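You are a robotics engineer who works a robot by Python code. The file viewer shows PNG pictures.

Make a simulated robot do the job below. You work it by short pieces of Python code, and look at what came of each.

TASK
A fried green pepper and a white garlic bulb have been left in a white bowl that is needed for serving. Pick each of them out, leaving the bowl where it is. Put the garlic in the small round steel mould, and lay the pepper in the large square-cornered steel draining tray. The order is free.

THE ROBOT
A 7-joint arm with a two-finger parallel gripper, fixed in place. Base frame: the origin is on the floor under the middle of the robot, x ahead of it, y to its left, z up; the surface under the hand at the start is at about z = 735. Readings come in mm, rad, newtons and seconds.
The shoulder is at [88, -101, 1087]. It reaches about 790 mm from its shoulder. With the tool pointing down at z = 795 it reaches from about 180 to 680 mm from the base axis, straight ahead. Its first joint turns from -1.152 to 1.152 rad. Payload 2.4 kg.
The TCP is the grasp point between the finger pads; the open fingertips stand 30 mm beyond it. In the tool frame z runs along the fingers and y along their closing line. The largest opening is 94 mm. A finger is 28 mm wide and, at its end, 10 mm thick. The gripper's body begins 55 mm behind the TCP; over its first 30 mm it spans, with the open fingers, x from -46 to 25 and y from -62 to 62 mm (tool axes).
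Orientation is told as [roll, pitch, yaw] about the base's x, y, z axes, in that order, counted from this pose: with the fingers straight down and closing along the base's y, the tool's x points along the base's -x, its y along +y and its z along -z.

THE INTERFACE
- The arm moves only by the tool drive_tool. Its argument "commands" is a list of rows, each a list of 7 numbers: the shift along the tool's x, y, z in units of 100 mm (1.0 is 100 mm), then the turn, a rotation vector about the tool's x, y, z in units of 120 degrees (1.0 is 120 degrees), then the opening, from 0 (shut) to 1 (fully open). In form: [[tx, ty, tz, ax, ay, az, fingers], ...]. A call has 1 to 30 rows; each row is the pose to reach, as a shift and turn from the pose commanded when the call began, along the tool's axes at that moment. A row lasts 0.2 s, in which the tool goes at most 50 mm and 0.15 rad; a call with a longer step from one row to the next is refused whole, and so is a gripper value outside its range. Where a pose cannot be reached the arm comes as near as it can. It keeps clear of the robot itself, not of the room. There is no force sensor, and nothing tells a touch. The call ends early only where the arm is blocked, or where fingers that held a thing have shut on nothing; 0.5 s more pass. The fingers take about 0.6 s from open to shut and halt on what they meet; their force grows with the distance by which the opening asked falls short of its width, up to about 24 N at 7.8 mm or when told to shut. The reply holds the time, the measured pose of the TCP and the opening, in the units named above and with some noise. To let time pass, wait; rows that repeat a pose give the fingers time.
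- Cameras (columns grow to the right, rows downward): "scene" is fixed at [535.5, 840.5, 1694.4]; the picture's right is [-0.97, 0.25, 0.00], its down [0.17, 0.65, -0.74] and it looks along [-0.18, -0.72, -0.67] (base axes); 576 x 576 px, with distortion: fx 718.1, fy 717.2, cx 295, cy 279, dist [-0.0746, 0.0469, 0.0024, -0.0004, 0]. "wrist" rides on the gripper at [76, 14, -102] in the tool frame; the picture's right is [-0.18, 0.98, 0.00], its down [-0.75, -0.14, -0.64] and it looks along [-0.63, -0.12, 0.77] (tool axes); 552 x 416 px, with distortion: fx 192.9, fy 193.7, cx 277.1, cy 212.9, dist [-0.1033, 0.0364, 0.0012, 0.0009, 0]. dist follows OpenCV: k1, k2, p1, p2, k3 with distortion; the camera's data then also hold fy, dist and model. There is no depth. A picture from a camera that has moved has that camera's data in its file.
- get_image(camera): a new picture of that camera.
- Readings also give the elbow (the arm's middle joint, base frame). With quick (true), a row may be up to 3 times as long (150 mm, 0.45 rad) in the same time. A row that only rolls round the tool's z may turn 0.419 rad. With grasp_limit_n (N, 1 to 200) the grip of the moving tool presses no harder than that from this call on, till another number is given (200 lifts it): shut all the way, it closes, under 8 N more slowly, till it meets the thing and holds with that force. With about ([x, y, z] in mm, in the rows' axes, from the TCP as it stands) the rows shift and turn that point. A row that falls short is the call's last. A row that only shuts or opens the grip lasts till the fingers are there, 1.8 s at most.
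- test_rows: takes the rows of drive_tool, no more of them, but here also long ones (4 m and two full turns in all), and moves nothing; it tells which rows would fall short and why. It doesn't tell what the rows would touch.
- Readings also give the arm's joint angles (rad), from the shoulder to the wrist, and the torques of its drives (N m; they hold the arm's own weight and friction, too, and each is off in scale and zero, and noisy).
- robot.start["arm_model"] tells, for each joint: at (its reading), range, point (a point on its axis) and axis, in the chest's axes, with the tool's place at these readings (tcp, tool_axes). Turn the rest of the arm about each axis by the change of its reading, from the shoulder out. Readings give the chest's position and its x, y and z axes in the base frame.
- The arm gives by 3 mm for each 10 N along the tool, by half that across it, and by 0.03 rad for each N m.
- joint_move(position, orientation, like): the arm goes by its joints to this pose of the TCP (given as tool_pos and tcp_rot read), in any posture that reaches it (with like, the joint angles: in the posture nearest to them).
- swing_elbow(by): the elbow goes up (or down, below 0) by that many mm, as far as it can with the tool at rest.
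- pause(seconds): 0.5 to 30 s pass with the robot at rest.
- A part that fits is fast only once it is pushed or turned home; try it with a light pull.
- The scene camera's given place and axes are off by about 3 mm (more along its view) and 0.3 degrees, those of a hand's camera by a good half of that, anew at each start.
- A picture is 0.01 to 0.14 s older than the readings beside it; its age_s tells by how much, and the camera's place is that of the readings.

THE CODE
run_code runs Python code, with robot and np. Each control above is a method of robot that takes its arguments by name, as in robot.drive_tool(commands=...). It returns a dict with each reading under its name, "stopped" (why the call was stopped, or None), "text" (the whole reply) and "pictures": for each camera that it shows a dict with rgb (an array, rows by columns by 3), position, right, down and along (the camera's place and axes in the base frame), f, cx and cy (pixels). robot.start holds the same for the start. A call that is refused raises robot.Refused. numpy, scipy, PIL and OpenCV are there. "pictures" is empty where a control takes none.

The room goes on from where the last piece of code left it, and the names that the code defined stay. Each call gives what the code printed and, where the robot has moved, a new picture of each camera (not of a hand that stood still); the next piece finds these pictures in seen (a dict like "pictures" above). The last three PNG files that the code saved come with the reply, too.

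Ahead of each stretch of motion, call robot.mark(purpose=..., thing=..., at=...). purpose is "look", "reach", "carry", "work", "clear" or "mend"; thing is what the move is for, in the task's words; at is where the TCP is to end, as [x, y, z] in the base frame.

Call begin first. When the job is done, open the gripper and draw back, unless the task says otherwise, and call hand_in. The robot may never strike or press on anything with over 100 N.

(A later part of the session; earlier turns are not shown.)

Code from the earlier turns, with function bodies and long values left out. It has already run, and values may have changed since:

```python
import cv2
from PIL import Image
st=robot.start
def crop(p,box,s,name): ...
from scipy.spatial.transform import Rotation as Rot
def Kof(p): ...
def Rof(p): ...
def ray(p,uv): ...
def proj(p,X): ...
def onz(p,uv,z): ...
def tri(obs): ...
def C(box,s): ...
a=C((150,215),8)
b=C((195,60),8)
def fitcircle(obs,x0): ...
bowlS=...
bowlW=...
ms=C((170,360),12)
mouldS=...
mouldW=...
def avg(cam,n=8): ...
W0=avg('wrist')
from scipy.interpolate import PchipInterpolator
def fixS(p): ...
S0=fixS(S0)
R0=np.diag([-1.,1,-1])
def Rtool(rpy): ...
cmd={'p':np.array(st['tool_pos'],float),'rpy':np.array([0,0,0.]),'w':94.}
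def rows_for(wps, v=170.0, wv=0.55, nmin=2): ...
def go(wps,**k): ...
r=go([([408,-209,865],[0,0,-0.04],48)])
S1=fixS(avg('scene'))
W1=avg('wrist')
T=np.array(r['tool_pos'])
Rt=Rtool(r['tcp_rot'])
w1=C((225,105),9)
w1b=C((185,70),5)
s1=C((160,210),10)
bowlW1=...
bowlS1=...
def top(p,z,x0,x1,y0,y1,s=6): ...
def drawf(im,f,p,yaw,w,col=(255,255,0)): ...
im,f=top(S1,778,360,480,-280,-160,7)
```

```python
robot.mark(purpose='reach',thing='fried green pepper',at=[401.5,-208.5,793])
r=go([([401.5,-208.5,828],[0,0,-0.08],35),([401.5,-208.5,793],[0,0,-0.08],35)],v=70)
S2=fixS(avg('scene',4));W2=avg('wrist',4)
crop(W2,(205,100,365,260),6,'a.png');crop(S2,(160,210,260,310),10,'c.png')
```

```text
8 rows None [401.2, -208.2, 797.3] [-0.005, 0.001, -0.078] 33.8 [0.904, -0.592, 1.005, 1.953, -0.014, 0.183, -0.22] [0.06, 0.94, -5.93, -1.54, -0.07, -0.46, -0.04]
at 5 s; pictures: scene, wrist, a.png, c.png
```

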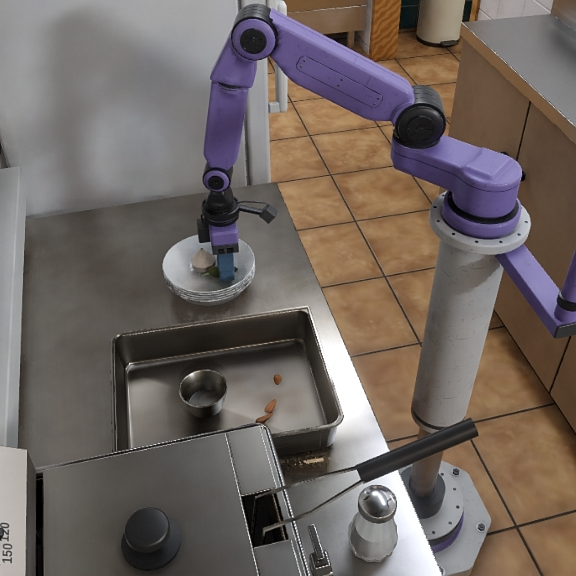

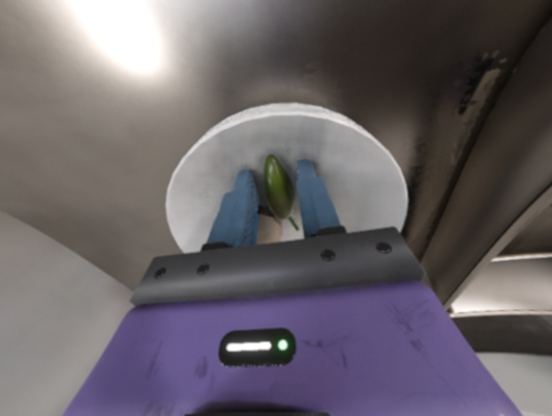

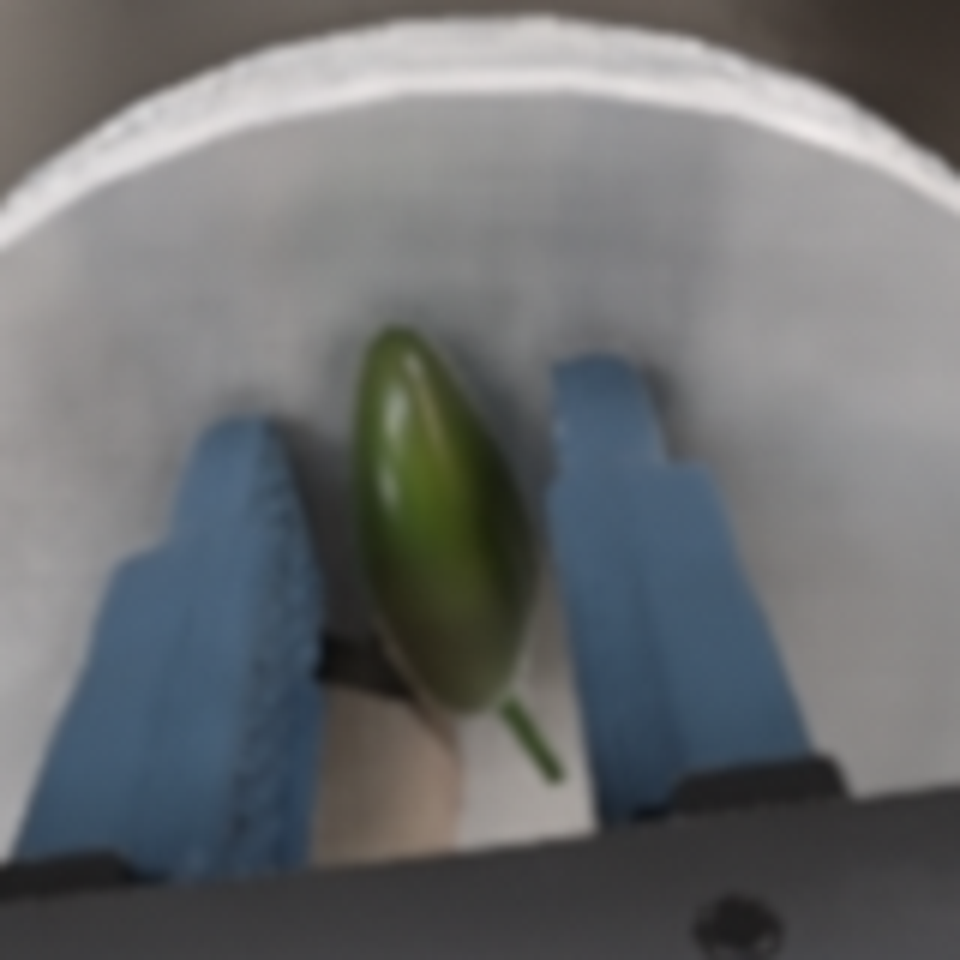

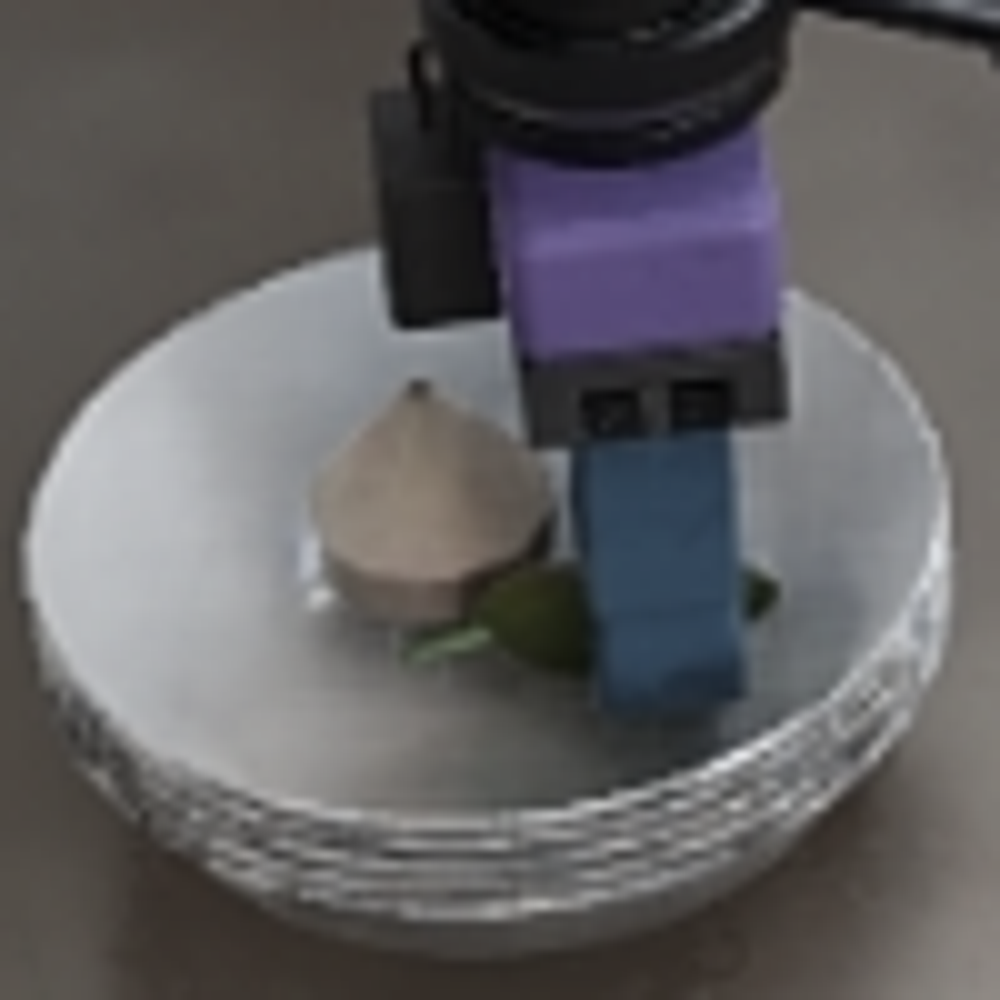

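```python
w2=C((205,100),6)
print(W2['position'])
print('pepper tip',tri([(W2,w2(396,328)),(W1,w1(436,132))]),tri([(S1,s1(780,592)),(W2,w2(396,328))]))
print('stem end',tri([(W2,w2(558,780)),(W1,w1(600,720))]),tri([(S1,s1(405,655)),(W2,w2(558,780))]),tri([(W0,b(514,560)),(W2,w2(558,780))]))
print('pepper mid',tri([(W2,w2(450,545)),(W1,w1(482,420))]),tri([(S1,s1(600,615)),(W2,w2(450,545))]))
im,f=top(W2,768,360,480,-280,-160,7);drawf(im,f,r['tool_pos'],-0.078,33.8);Image.fromarray(im).save('a.png')
```

```text
[ 327.1 -188.5  898.1]
pepper tip (array([ 377.6, -207. ,  771.5]), [0.0, 0.0]) (array([ 378.2, -207.1,  768.7]), [0.6, 0.6])
stem end (array([ 452. , -202.9,  773.3]), [0.2, 0.2]) (array([ 452.3, -202.9,  772.4]), [0.5, 0.5]) (array([ 449.3, -202.4,  775.9]), [0.4, 0.4])
pepper mid (array([ 413.4, -209.8,  763.1]), [0.0, 0.0]) (array([ 412.2, -210. ,  766.5]), [1.0, 1.0])
at 5 s; pictures: a.png
```

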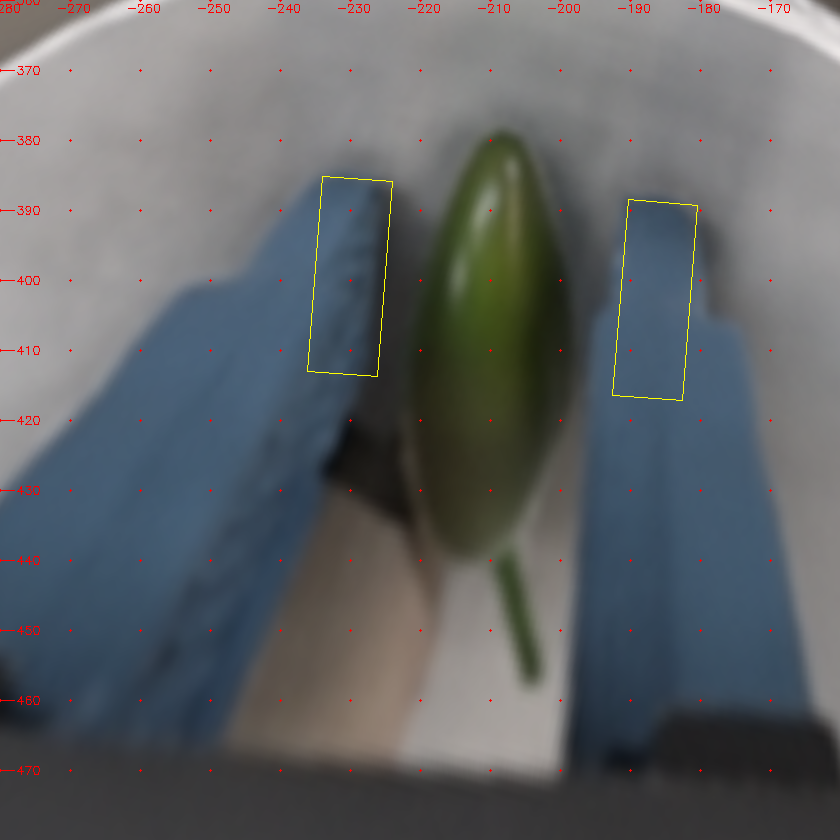

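```python
def grip(w,lim=None):
    k={} if lim is None else {'grasp_limit_n':lim}
    r=robot.drive_tool(commands=[[0,0,0,0,0,0,w/94]],**k);cmd['w']=w
    print(r['stopped'],r['tool_pos'],r['tcp_rot'],r['gripper_width'],r['joint torques']);return r
robot.mark(purpose='reach',thing='fried green pepper',at=[406.8,-209.4,794])
r=go([([406.8,-209.4,794],[0,0.17,-0.08],35)],wv=1.0)
r=grip(0,8)
S3=fixS(avg('scene',4));W3=avg('wrist',4)
crop(W3,(205,100,365,260),6,'a.png');crop(S3,(160,210,260,310),10,'c.png')
```

```text
3 rows None [405.7, -209.9, 794.2] [-0.002, 0.169, -0.078] 34.2 [0.841, -0.531, 1.056, 1.799, -0.087, 0.454, -0.15] [0.4, 0.82, -8.62, -1.84, 0.08, 0.18, -0.08]
None [405.7, -210.0, 794.1] [0.002, 0.171, -0.079] 18.6 [0.48, 0.52, -9.04, -1.52, 0.0, 0.22, -0.03]
at 7 s; pictures: scene, wrist, a.png, c.png
```

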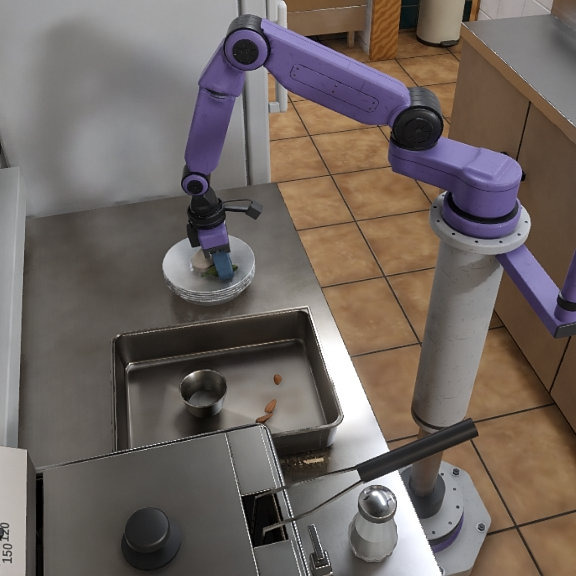

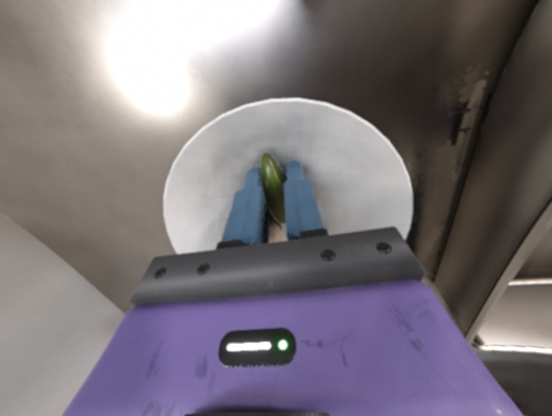

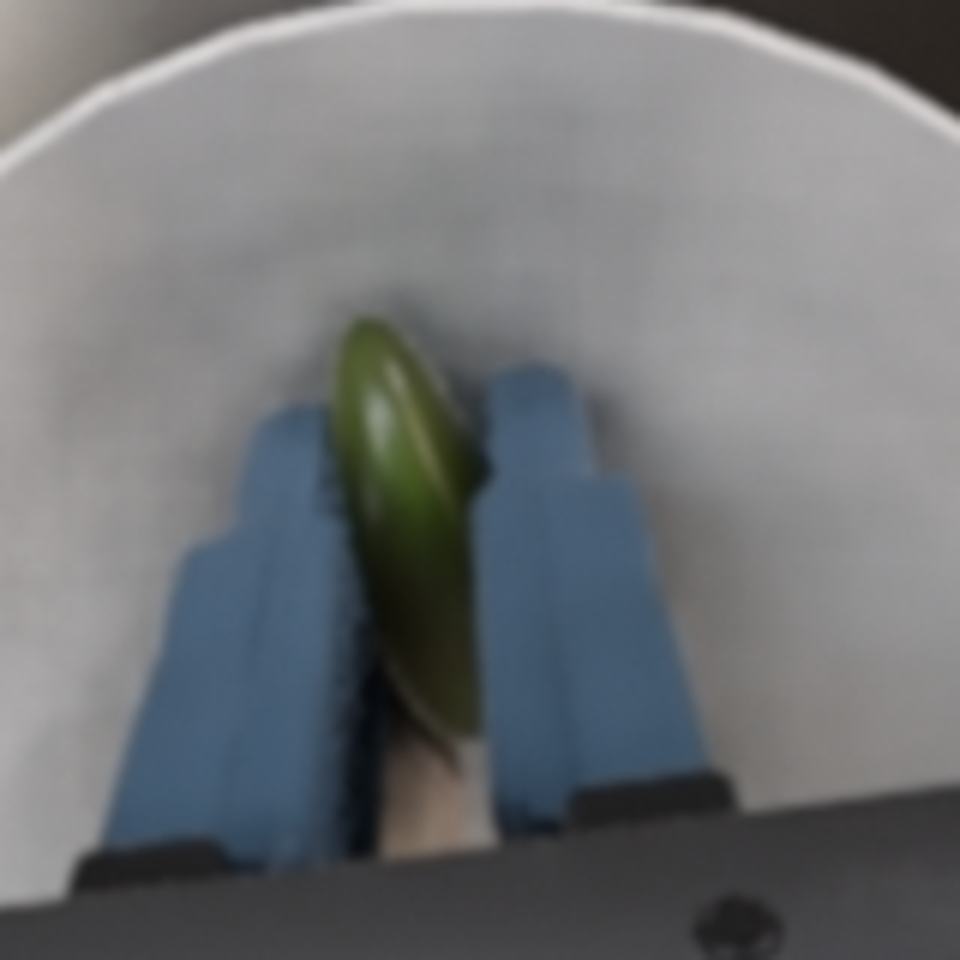

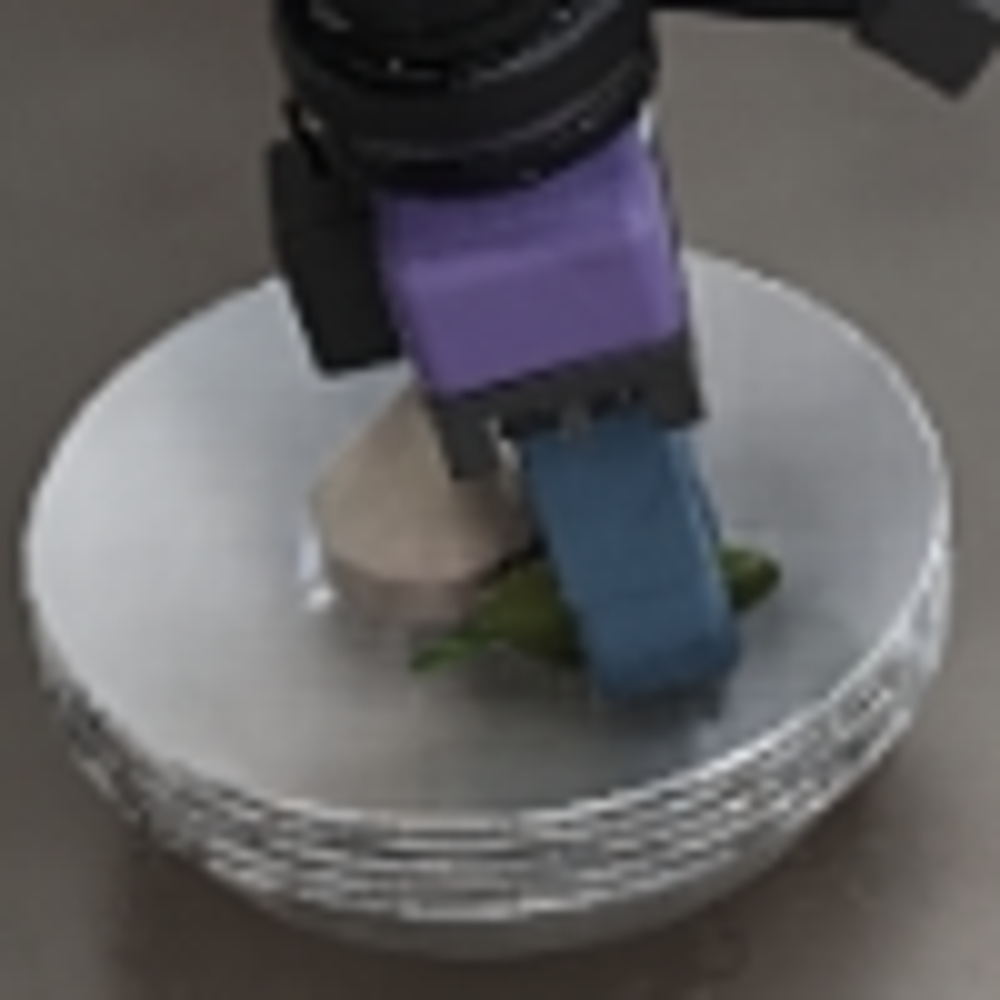

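```python
robot.mark(purpose='carry',thing='fried green pepper',at=[410,22,775])
o=[0,0.17,-0.08]
r=go([([406,-206,835],o,0),([407,-170,878],o,0),([409,-25,885],[0,0.14,-0.08],0),([410,17,862],[0,0.12,-0.08],0),([410,22,825],[0,0.12,-0.08],0)],v=140)
S4=fixS(avg('scene',6));W4=avg('wrist',6)
crop(W4,(205,90,445,270),5,'a.png');crop(S4,(165,310,295,430),8,'c.png')
```

```text
14 rows None [407.6, 21.3, 825.8] [0.003, 0.126, -0.079] 18.3 [0.476, -0.728, 0.899, 2.042, 0.136, 0.321, 0.201] [0.89, 0.13, -8.45, -0.99, 0.12, 0.08, -0.07]
at 11 s; pictures: scene, wrist, a.png, c.png
```

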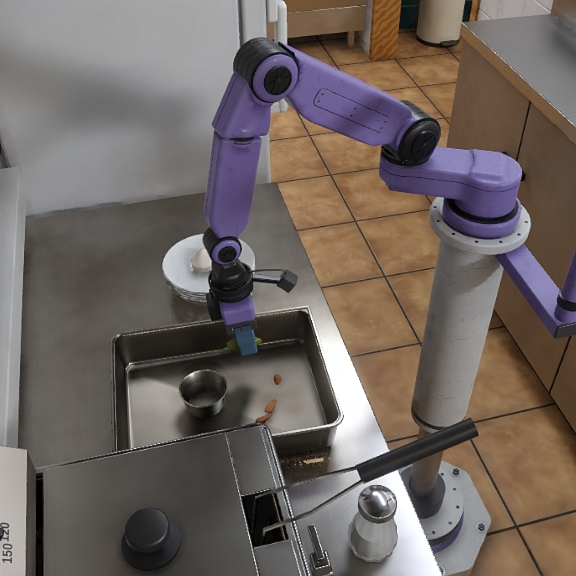

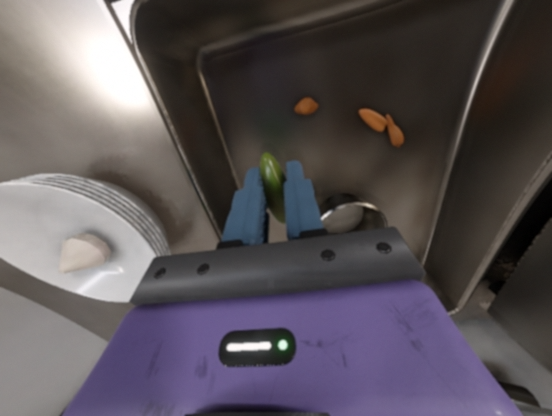

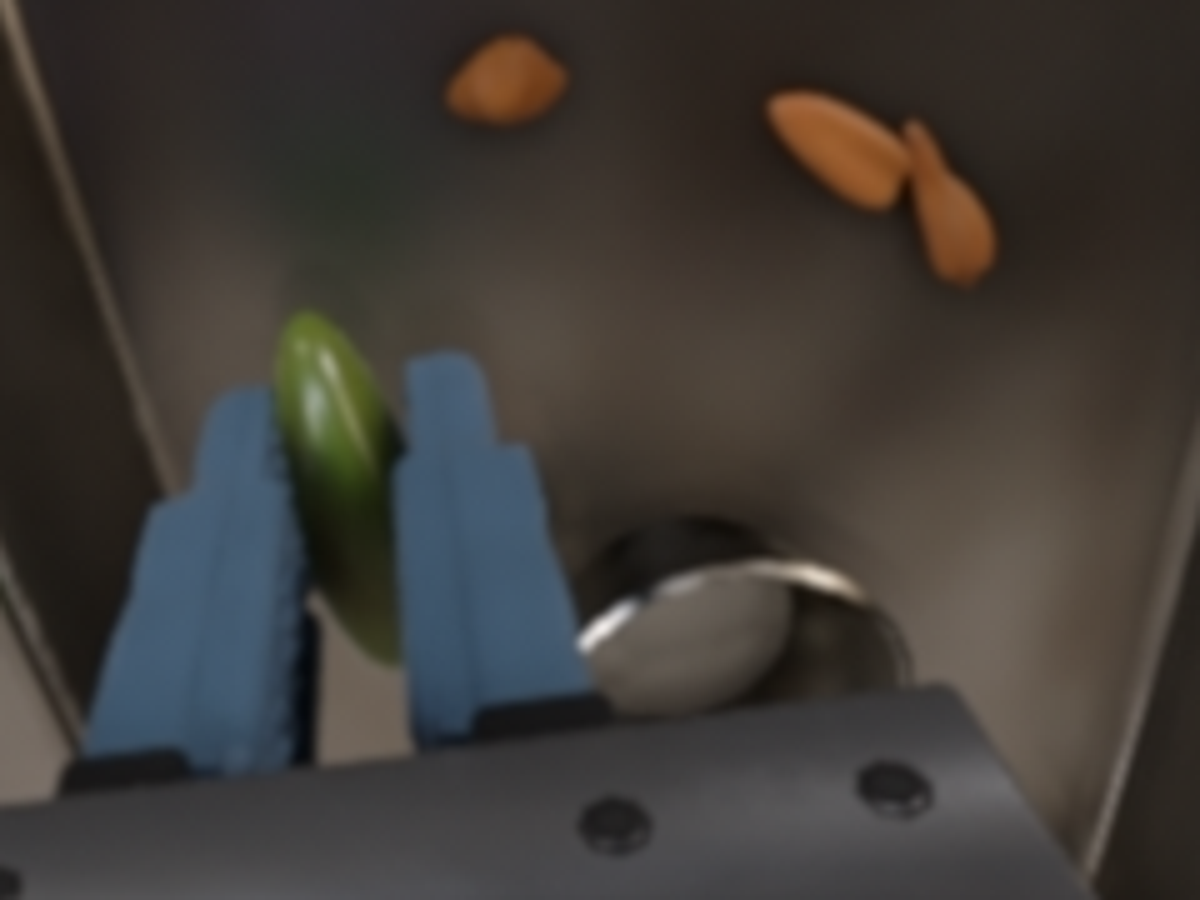

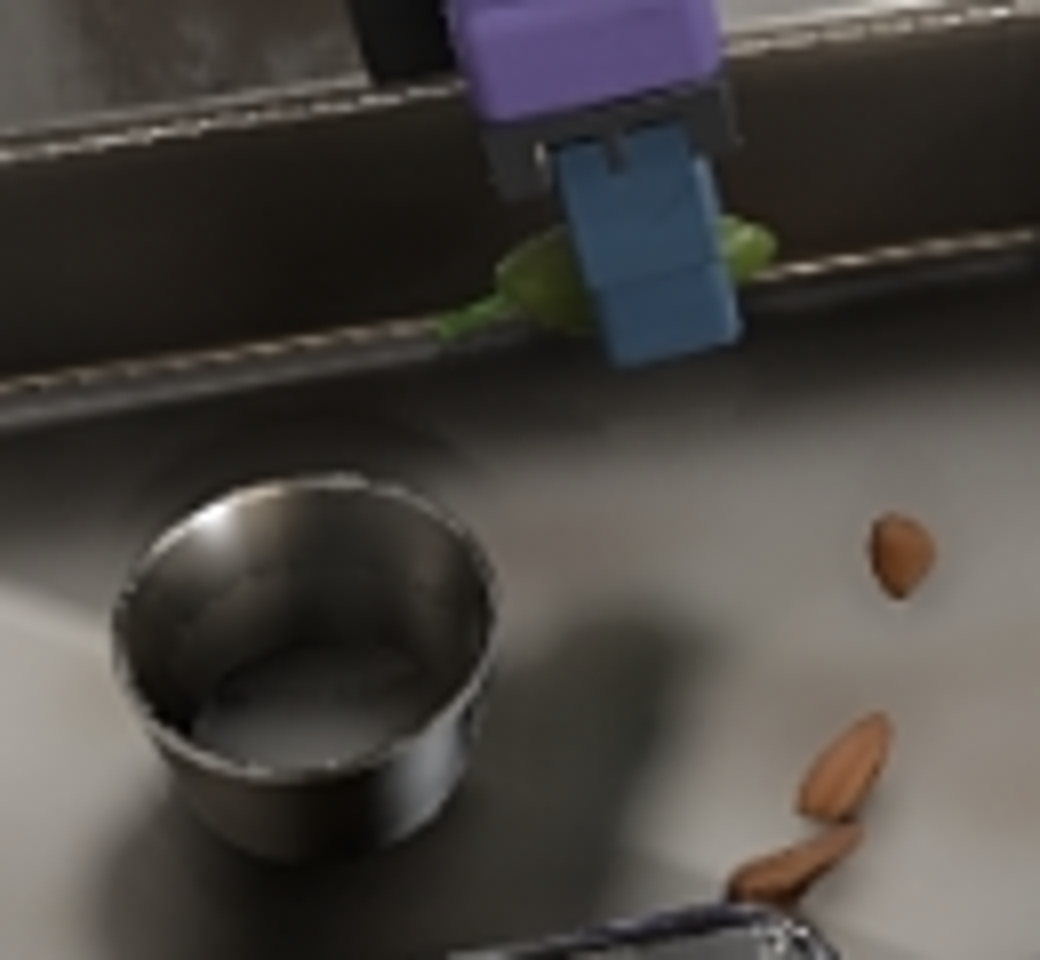

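```python
w4=C((205,90),5);s4=C((165,310),8)
print(W4['position'])
print('alm1',tri([(S4,s4(902,555)),(W4,w4(507,82))]),'alm2 tip',tri([(S4,s4(882,715)),(W4,w4(770,102))]),'alm2',tri([(S4,s4(843,770)),(W4,w4(842,150))]),'alm3 tip',tri([(S4,s4(860,830)),(W4,w4(912,122))]))
print('pep tip',tri([(S4,s4(776,242)),(W4,w4(306,313))]))
mouldW4=[w4(*q) for q in [(590,638),(625,610),(680,583),(750,568),(810,574),(855,592),(890,630),(907,675)]]
print('mould',fitcircle([(S0,mouldS),(W0,mouldW),(W4,mouldW4)],[480,80,790,40]))
print('mould',fitcircle([(S0,mouldS),(W4,mouldW4)],[480,80,790,40]))
botS=[s4(*q) for q in [(195,815),(250,855),(310,865),(380,845),(430,815),(462,765)]]
botW=[w4(*q) for q in [(600,570),(630,535),(700,517),(750,527)]]
print('mould foot',fitcircle([(S4,botS),(W4,botW)],[490,76,738,30]))
inS=[ms(*q) for q in [(228,490),(260,425),(330,378),(420,360),(520,372)]]
inW=[w4(*q) for q in [(790,600),(788,635),(750,685),(700,707)]]
print('mould floor',fitcircle([(S0,inS),(W4,inW)],[490,76,738,30]))
crop(W4,(40,215,130,295),11,'a.png')
im,f=top(W4,738,340,540,-60,140,4);drawf(im,f,[405,22],-0.078,36);Image.fromarray(im).save('b.png')
```

```text
[347.3  40.7 935.9]
alm1 (array([362.6,  59.4, 739.6]), [0.7, 0.7]) alm2 tip (array([377.2, 104.4, 744.4]), [0.2, 0.2]) alm2 (array([388.4, 116.8, 744.9]), [0.2, 0.2]) alm3 tip (array([387.5, 130.7, 742.2]), [0.3, 0.3])
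pep tip (array([379.5,  21. , 802.5]), [0.2, 0.2])
mould (array([490.5,  78. , 777.1,  38.5]), array([ 0.3,  0. , -0.6, -0.1, -0.5, -0.8, -0.7, -0.4,  0.2, -0.2,  0.3,
        1.6,  1. , -0.1,  0.4,  0.7,  0.3, -0.2, -0.8, -0.5,  0.8,  1. ,
        0.9, -0.2, -0.4, -0.5, -0.3, -0.4, -0.2, -0.7, -0.2]))
mould (array([490.9,  77.9, 777. ,  38.3]), array([ 0.2, -0. , -0.4,  0.3,  0. , -0.3, -0.3, -0.1,  0.2, -0.3,  0.1,
        0.1, -0. , -0.1,  0.2,  0.1,  0.3, -0.2,  0.2]))
mould foot (array([491.7,  79.9, 739.3,  30. ]), array([ 0. ,  0.3,  0.3, -0.9, -0.1,  0.3, -1.2,  1.2,  0.4, -0.5]))
mould floor (array([491.4,  77.7, 737.9,  28. ]), array([-0.4,  0.7,  0.4, -0.4, -0. , -0.3,  0.5,  0.4, -0.9]))
at 11 s; pictures: a.png, b.png
```

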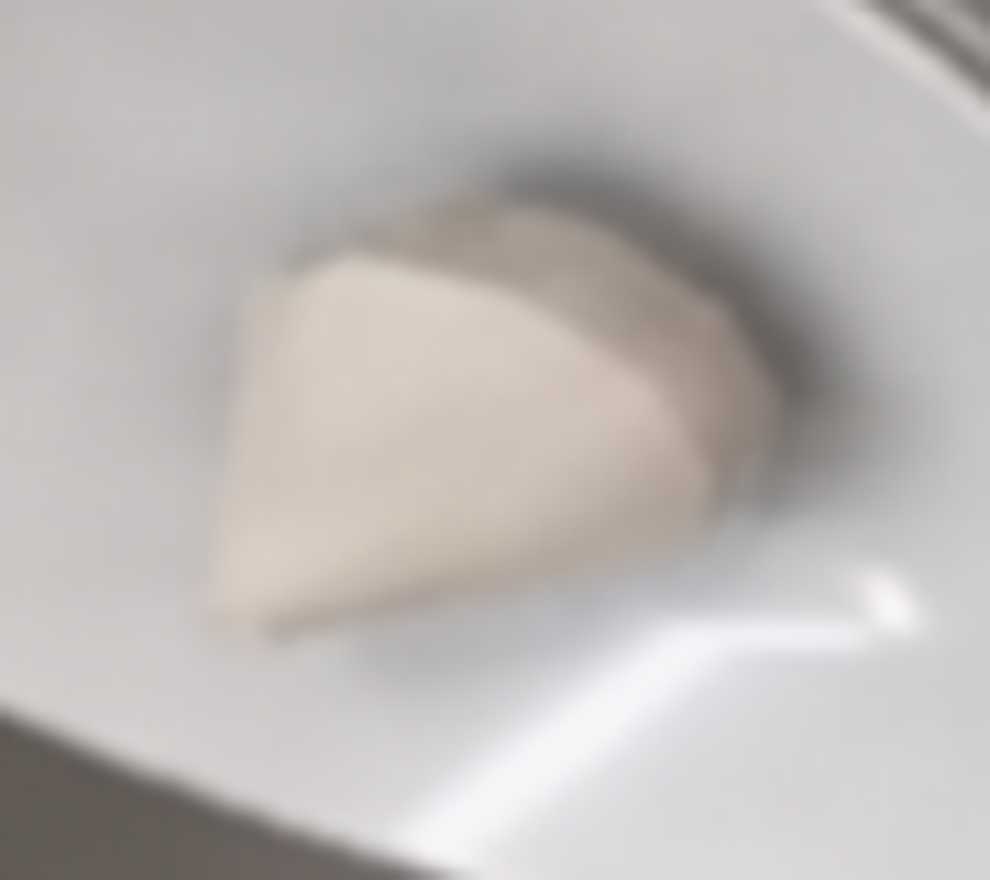

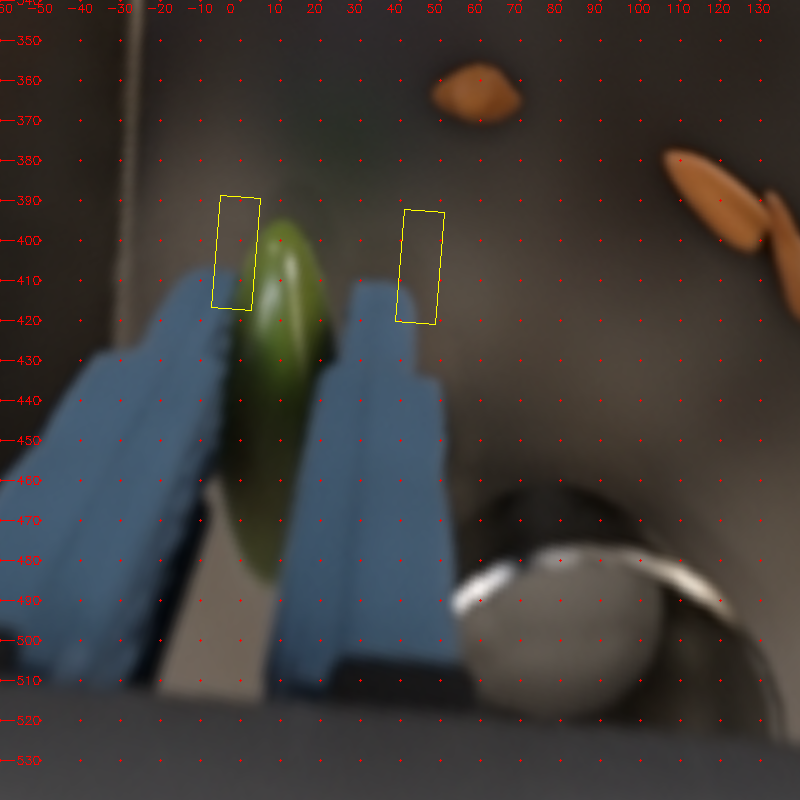

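```python
robot.mark(purpose='carry',thing='fried green pepper',at=[410,22,772.5])
r=go([([410,22,772.5],[0,0.12,-0.08],0)],v=60)
S5=fixS(avg('scene',4));W5=avg('wrist',4)
crop(W5,(205,90,445,270),5,'a.png');crop(S5,(165,310,295,430),8,'c.png');print(W5['position'])
```

```text
7 rows None [409.5, 22.3, 771.9] [-0.001, 0.117, -0.081] 18.3 [0.469, -0.721, 1.079, 1.958, 0.182, 0.216, 0.154] [0.72, 0.13, -8.67, -0.6, 0.07, 0.09, -0.06]
[347.2  44.  881.7]
at 12 s; pictures: scene, wrist, a.png, c.png
```

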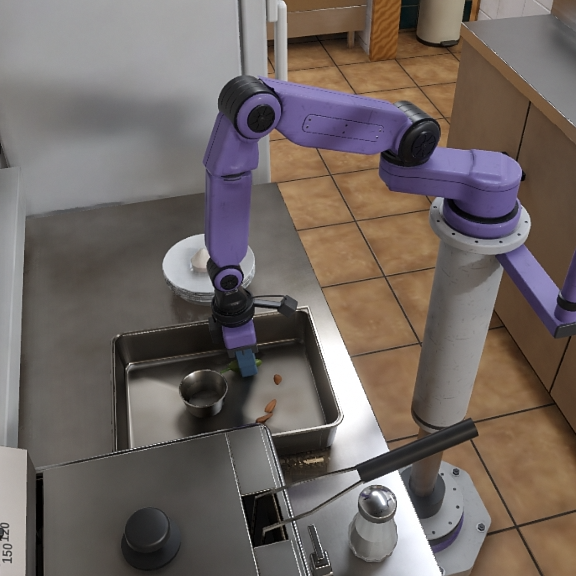

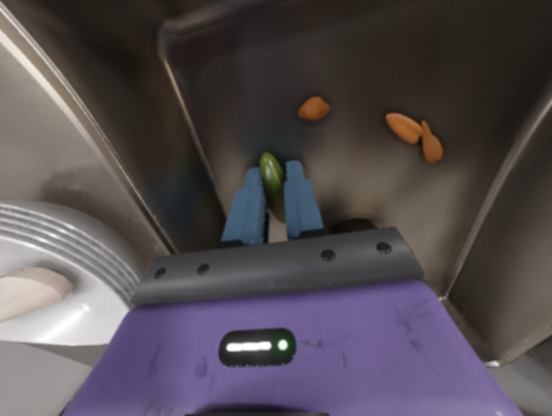

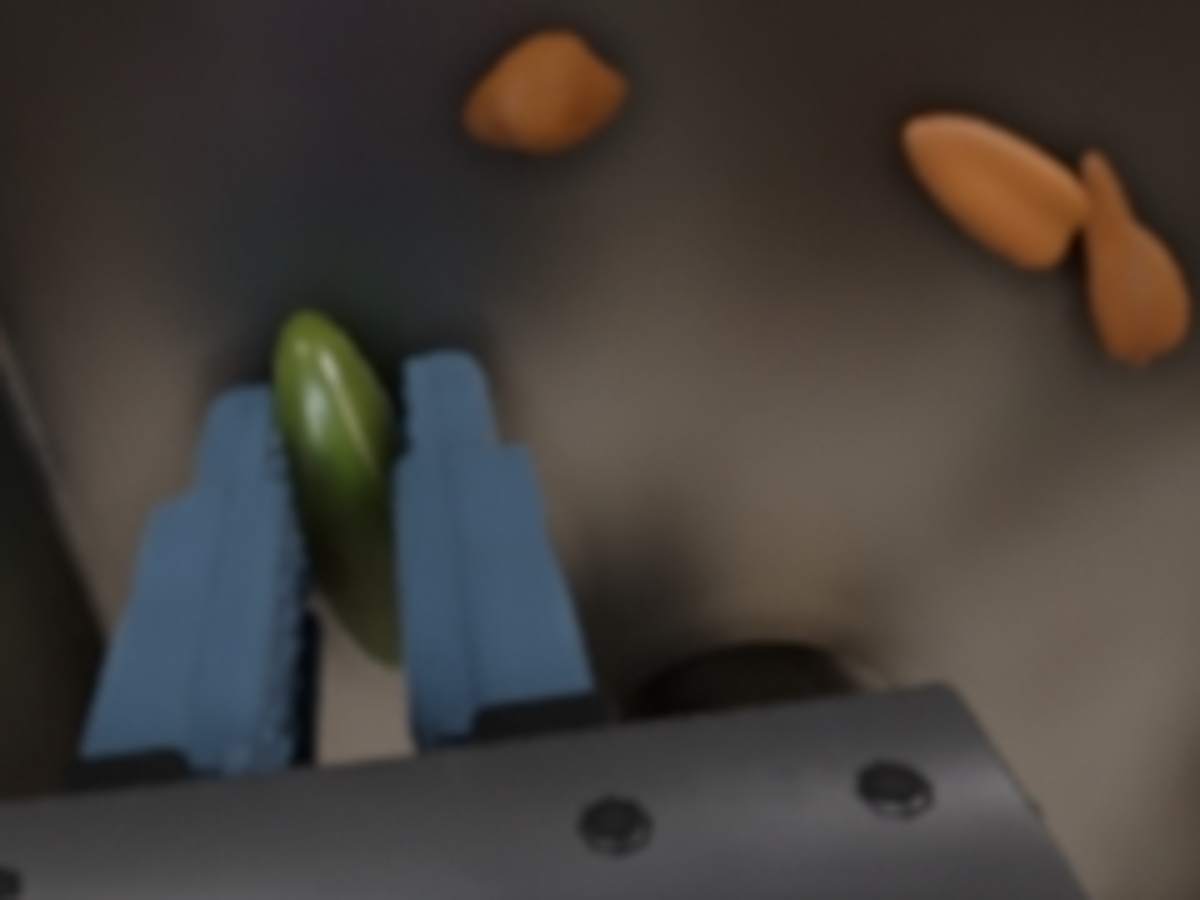

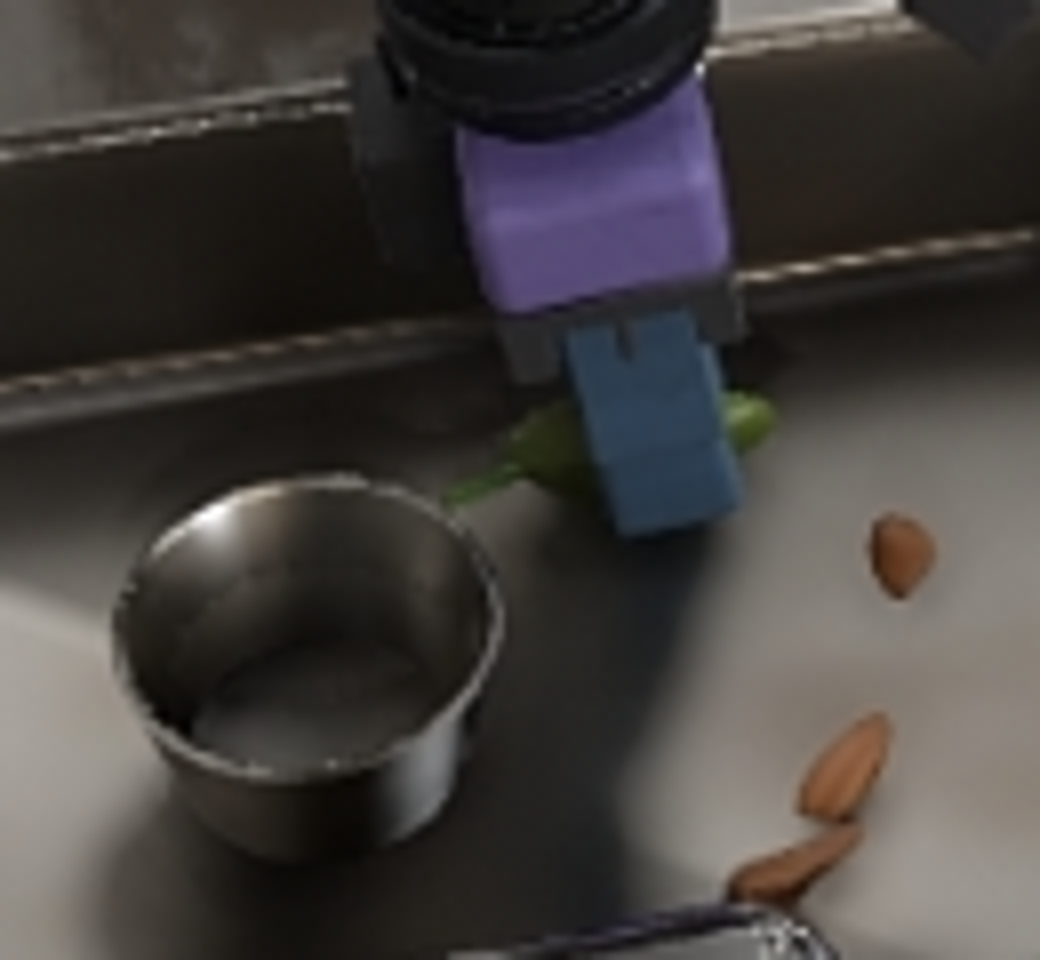

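```python
g4=C((40,215),11)
print('garlic tip',tri([(W4,g4(240,622)),(W1,w1(272,858))]),tri([(W4,g4(240,622)),(W0,b(340,598))]))
print('ring vertices',tri([(W4,g4(355,255)),(W1,w1(305,542))]),tri([(W4,g4(520,295)),(W1,w1(432,592))]),tri([(W4,g4(655,385)),(W1,w1(490,690))]))
print('counter end',[onz(S0,q,735).round() for q in [(30,215),(270,184)]])
print('fryer corner',tri([(S0,(42,468)),(W0,(461,203))]))
og=[0,0.72,-1.30];Gt=np.array([-8,0,23.5])
def tcp_for(G,o): return np.array(G,float)-Rtool(o)@Gt
G=np.array([440,-237.5,778.]);print(tcp_for(G,og))
wps=[([412,22,825],[0,0.14,-0.08],40),([420,-15,885],[0,0.3,-0.3],50),([440,-170,895],[0,0.6,-1.0],60),(tcp_for(G+[0,0,60],og),og,60)]
cw=cmd['w'];cmd['w']=40
rows,P=rows_for(wps,v=170,wv=0.68);print(len(rows));print(robot.test_rows(commands=rows)['text'])
rows,P=rows_for(wps+[(tcp_for(G,og),og,60),(tcp_for(G+[0,0,90],og),og,60),(tcp_for([491,78,860],og),og,60),(tcp_for([491,78,770],og),og,60)],v=240,wv=0.7);print(len(rows));print(robot.test_rows(commands=rows[-30:])['text'])
cmd['w']=cw
```

```text
garlic tip (array([ 441.3, -240.6,  806.7]), [0.1, 0.1]) (array([ 441.2, -239.8,  807.2]), [0.1, 0.1])
ring vertices (array([ 416.4, -231.6,  780.5]), [0.0, 0.0]) (array([ 425.9, -218.8,  780.1]), [0.2, 0.2]) (array([ 441. , -215. ,  779.4]), [0.1, 0.1])
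counter end [array([ 787., -540.,  735.]), array([ 241., -522.,  735.])]
fryer corner (array([706.4, 234.5, 836.1]), [30.2, 30.2])
[ 442.53618153 -246.63558569  800.94251201]
14
every row is in reach
35
every row is in reach
at 12 s; pictures: scene, wrist
```

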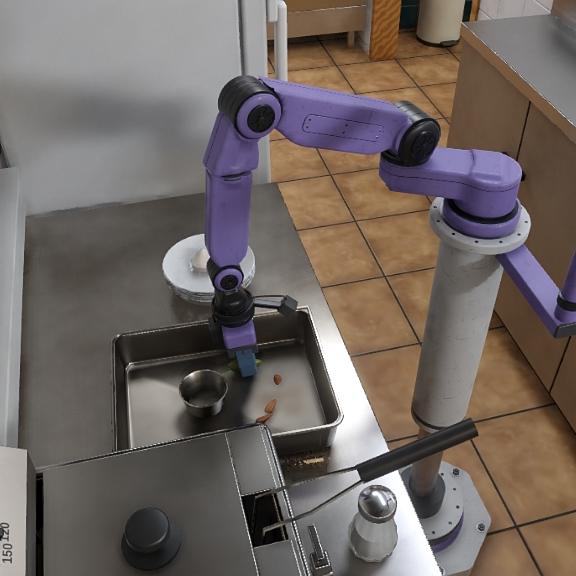

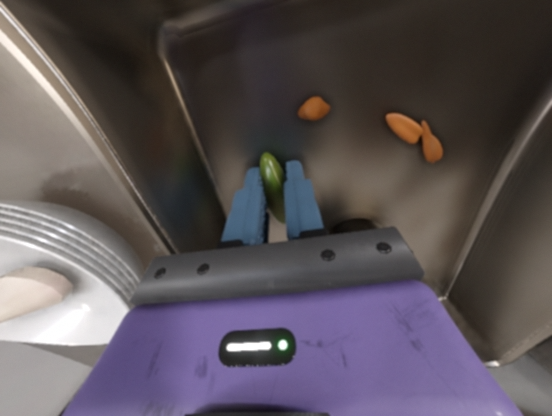

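```python
robot.mark(purpose='clear',thing='fried green pepper',at=[412,22,825])
r=grip(38)
G=np.array([440,-238,779.])
robot.mark(purpose='reach',thing='white garlic bulb',at=tcp_for(G,og).round().tolist())
wps=[([412,22,825],[0,0.14,-0.08],38),([420,-15,885],[0,0.3,-0.3],48),([440,-170,895],[0,0.6,-1.0],62),(tcp_for(G+[0,0,55],og),og,62)]
r=go(wps,v=160,wv=0.62)
S6=fixS(avg('scene',6));W6=avg('wrist',6)
crop(W6,(205,125,365,275),6,'a.png');crop(S6,(155,195,265,305),9,'c.png');print(W6['position'],cmd)
```

```text
None [409.6, 22.3, 772.0] [-0.001, 0.117, -0.081] 38.4 [0.32, 0.48, -8.47, -0.79, 0.04, 0.17, -0.02]
15 rows None [442.8, -248.7, 856.3] [0.001, 0.723, -1.301] 62.7 [0.737, -0.091, 1.215, 1.239, 0.429, 1.321, 0.41] [0.56, 0.52, -10.78, -2.22, 0.26, 0.58, -0.04]
[ 459.7 -253.8  984.3] {'p': array([ 442.53618153, -247.13558569,  856.94251201]), 'rpy': array([ 0.  ,  0.72, -1.3 ]), 'w': np.float64(62.0)}
at 17 s; pictures: scene, wrist, a.png, c.png
```

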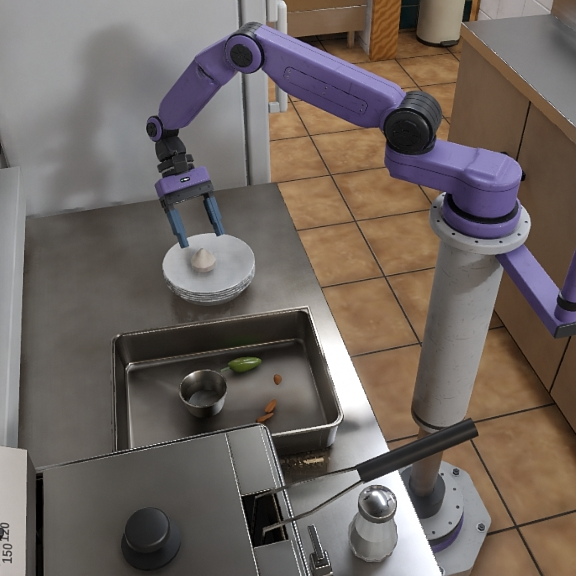

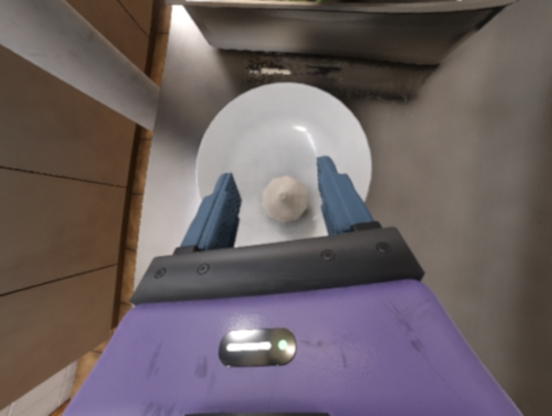

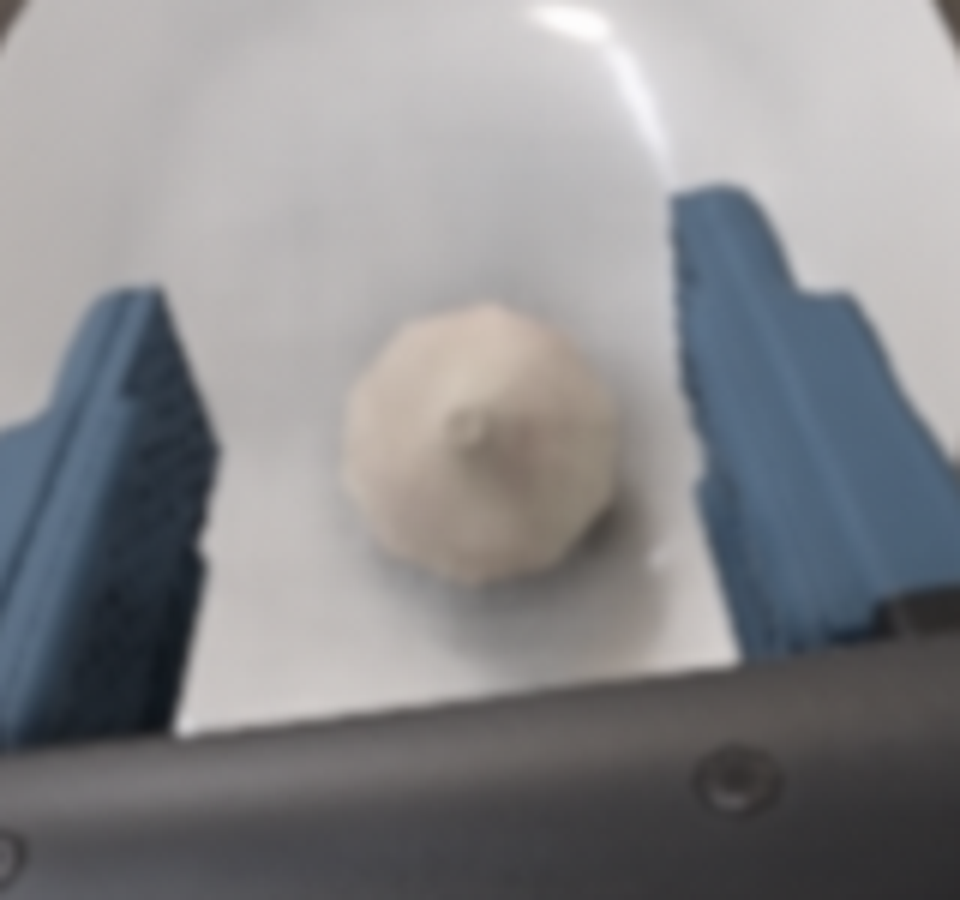

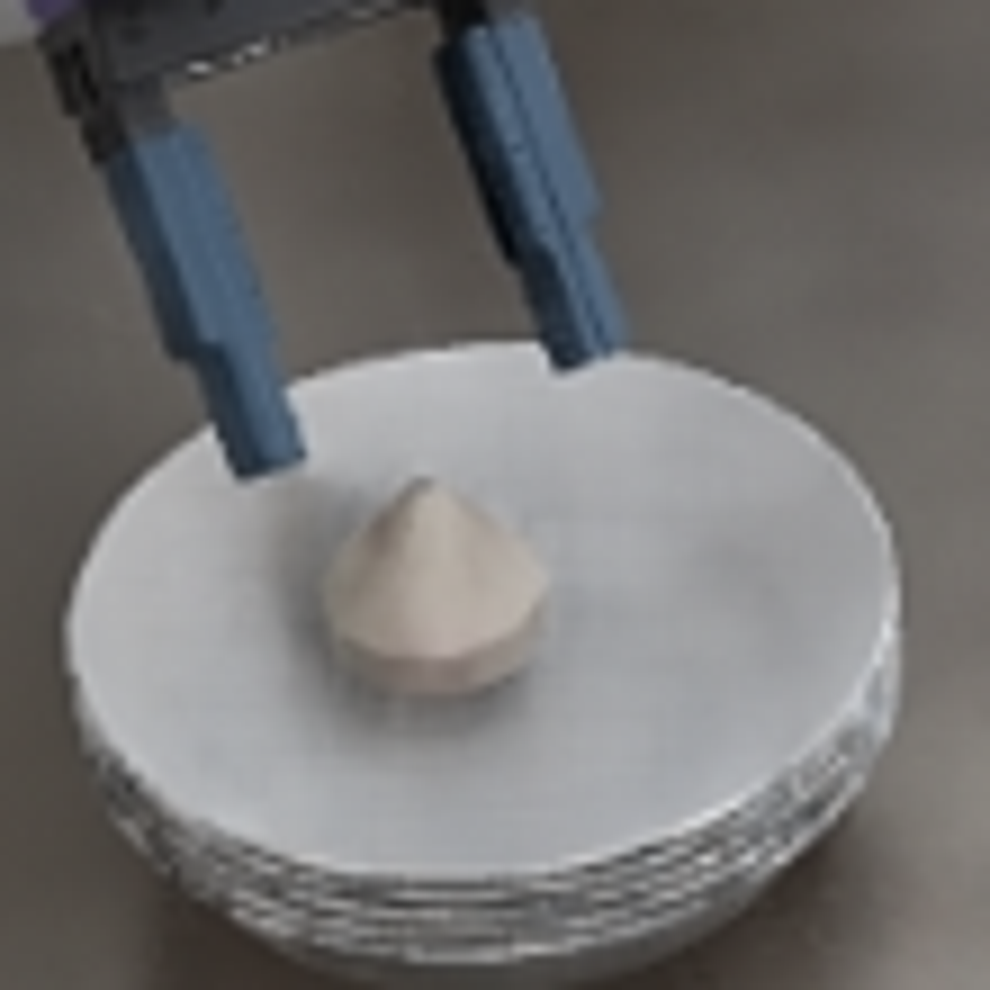

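```python
w6=C((205,125),6);s6=C((155,195),9)
print('tip',tri([(W6,w6(467,428)),(S6,s6(425,484))]))
print('v',tri([(W6,w6(402,322)),(S6,s6(448,656))]),tri([(W6,w6(402,322)),(W4,g4(655,385))]))
V=np.array([onz(W6,w6(*q),779) for q in [(402,322),(492,298),(575,338),(620,410),(612,500),(560,567),(470,588),(388,555),(343,478),(350,390)]])
print(V.round(1),V.mean(0))
for yaw in np.arange(-1.6,-0.95,.05):
    y=Rtool([0,0,yaw])[:,1];print(round(yaw,2),np.ptp(V@y).round(1),end=' | ')
im,f=top(W6,779,390,490,-290,-190,8);drawf(im,f,G,-1.3,58);Image.fromarray(im).save('a.png')
T=np.array(r['tool_pos']);Rt=Rtool(r['tcp_rot'])
for dy in (-41.3,-31.3,31.3,41.3):
    P=[T+Rt@[-14,dy,30],T+Rt@[14,dy,30],T+Rt@[14,dy+np.sign(dy)*5,5]]
    print(dy,((proj(S6,P)-[155,195]+.5)*9).round().tolist(),((proj(W6,P)-[205,125]+.5)*6).round().tolist())
X,e=tri([(S6,s6(187,343)),(W6,w6(850,292))]);print('step',Rt.T@(X-T),e)
```

```text
tip (array([ 440.5, -237.7,  808.4]), [0.4, 0.4])
v (array([ 432.4, -217.1,  778.7]), [8.7, 8.7]) (array([ 432. , -214.8,  782.2]), [8.4, 8.4])
[[ 423.6 -217.4  779. ]
 [ 439.3 -211.3  779. ]
 [ 454.8 -216.9  779. ]
 [ 464.3 -228.6  779. ]
 [ 464.9 -244.5  779. ]
 [ 457.3 -257.3  779. ]
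 [ 442.  -263.1  779. ]
 [ 426.6 -259.2  779. ]
 [ 416.6 -246.6  779. ]
 [ 415.8 -230.6  779. ]] [ 440.52130431 -237.53992053  779.        ]
-1.6 49.5 | -1.55 48.8 | -1.5 48.8 | -1.45 49.5 | -1.4 50.0 | -1.35 50.4 | -1.3 50.7 | -1.25 50.9 | -1.2 50.9 | -1.15 50.8 | -1.1 50.6 | -1.05 50.3 | -1.0 49.8 | -0.95 49.2 | -41.3 [[592.0, 361.0], [629.0, 346.0], [611.0, 227.0]] [[169.0, 474.0], [99.0, 305.0], [9.0, 421.0]]
-31.3 [[550.0, 375.0], [586.0, 361.0], [568.0, 242.0]] [[235.0, 464.0], [172.0, 291.0], [90.0, 407.0]]
31.3 [[282.0, 467.0], [314.0, 454.0], [251.0, 348.0]] [[676.0, 396.0], [663.0, 207.0], [747.0, 301.0]]
41.3 [[239.0, 482.0], [269.0, 469.0], [206.0, 363.0]] [[750.0, 385.0], [745.0, 194.0], [843.0, 286.0]]
step [15.04426817 47.42851441  0.65269904] [1.6, 1.6]
at 17 s; pictures: a.png
```

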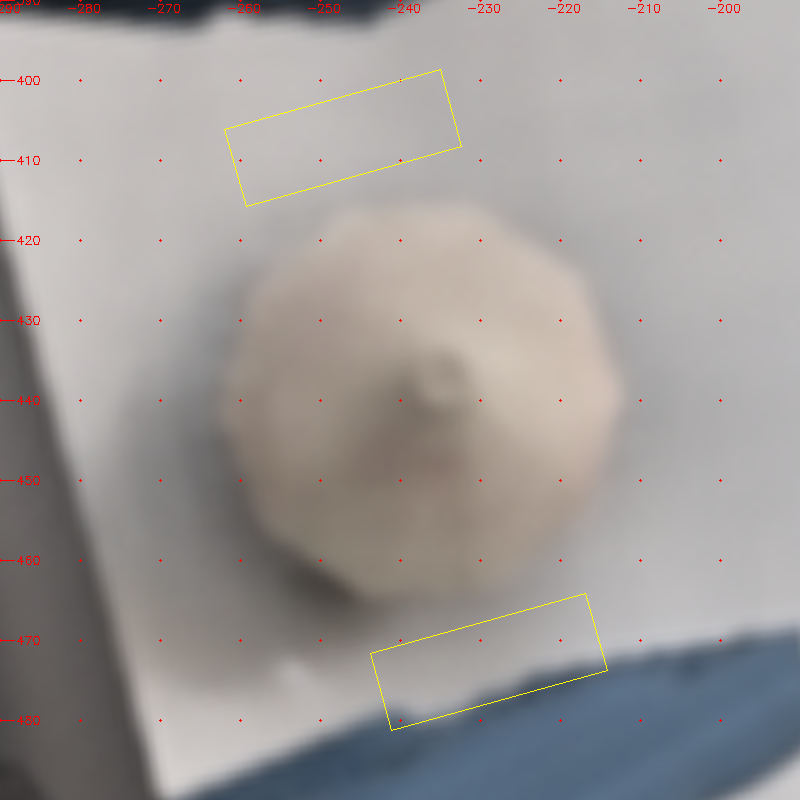

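```python
for wq,sq in [((492,298),(448,656)),((402,322),(515,625)),((575,338),(380,650)),((350,390),(548,575)),((620,410),(332,612))]:
    print(tri([(W6,w6(*wq)),(S6,s6(*sq))]))
im=np.array(Image.fromarray(S6['rgb'].astype(np.uint8)).crop((185,242,222,278)).resize((37*24,36*24),Image.BICUBIC))
Image.fromarray(im).save('b.png')
for P in V:
    u=(proj(S6,P)[0]-[185,242]+.5)*24;cv2.circle(im,(int(u[0]),int(u[1])),4,(255,0,0),-1)
Image.fromarray(im).save('a.png')
```

```text
(array([ 440.5, -211.9,  781.5]), [1.0, 1.0])
(array([ 425. , -217.9,  782. ]), [0.9, 0.9])
(array([ 455.1, -217.3,  781.6]), [0.2, 0.2])
(array([ 416.5, -231.1,  783.1]), [0.2, 0.2])
(array([ 464. , -229.2,  784.2]), [0.2, 0.2])
at 17 s; pictures: b.png, a.png
```

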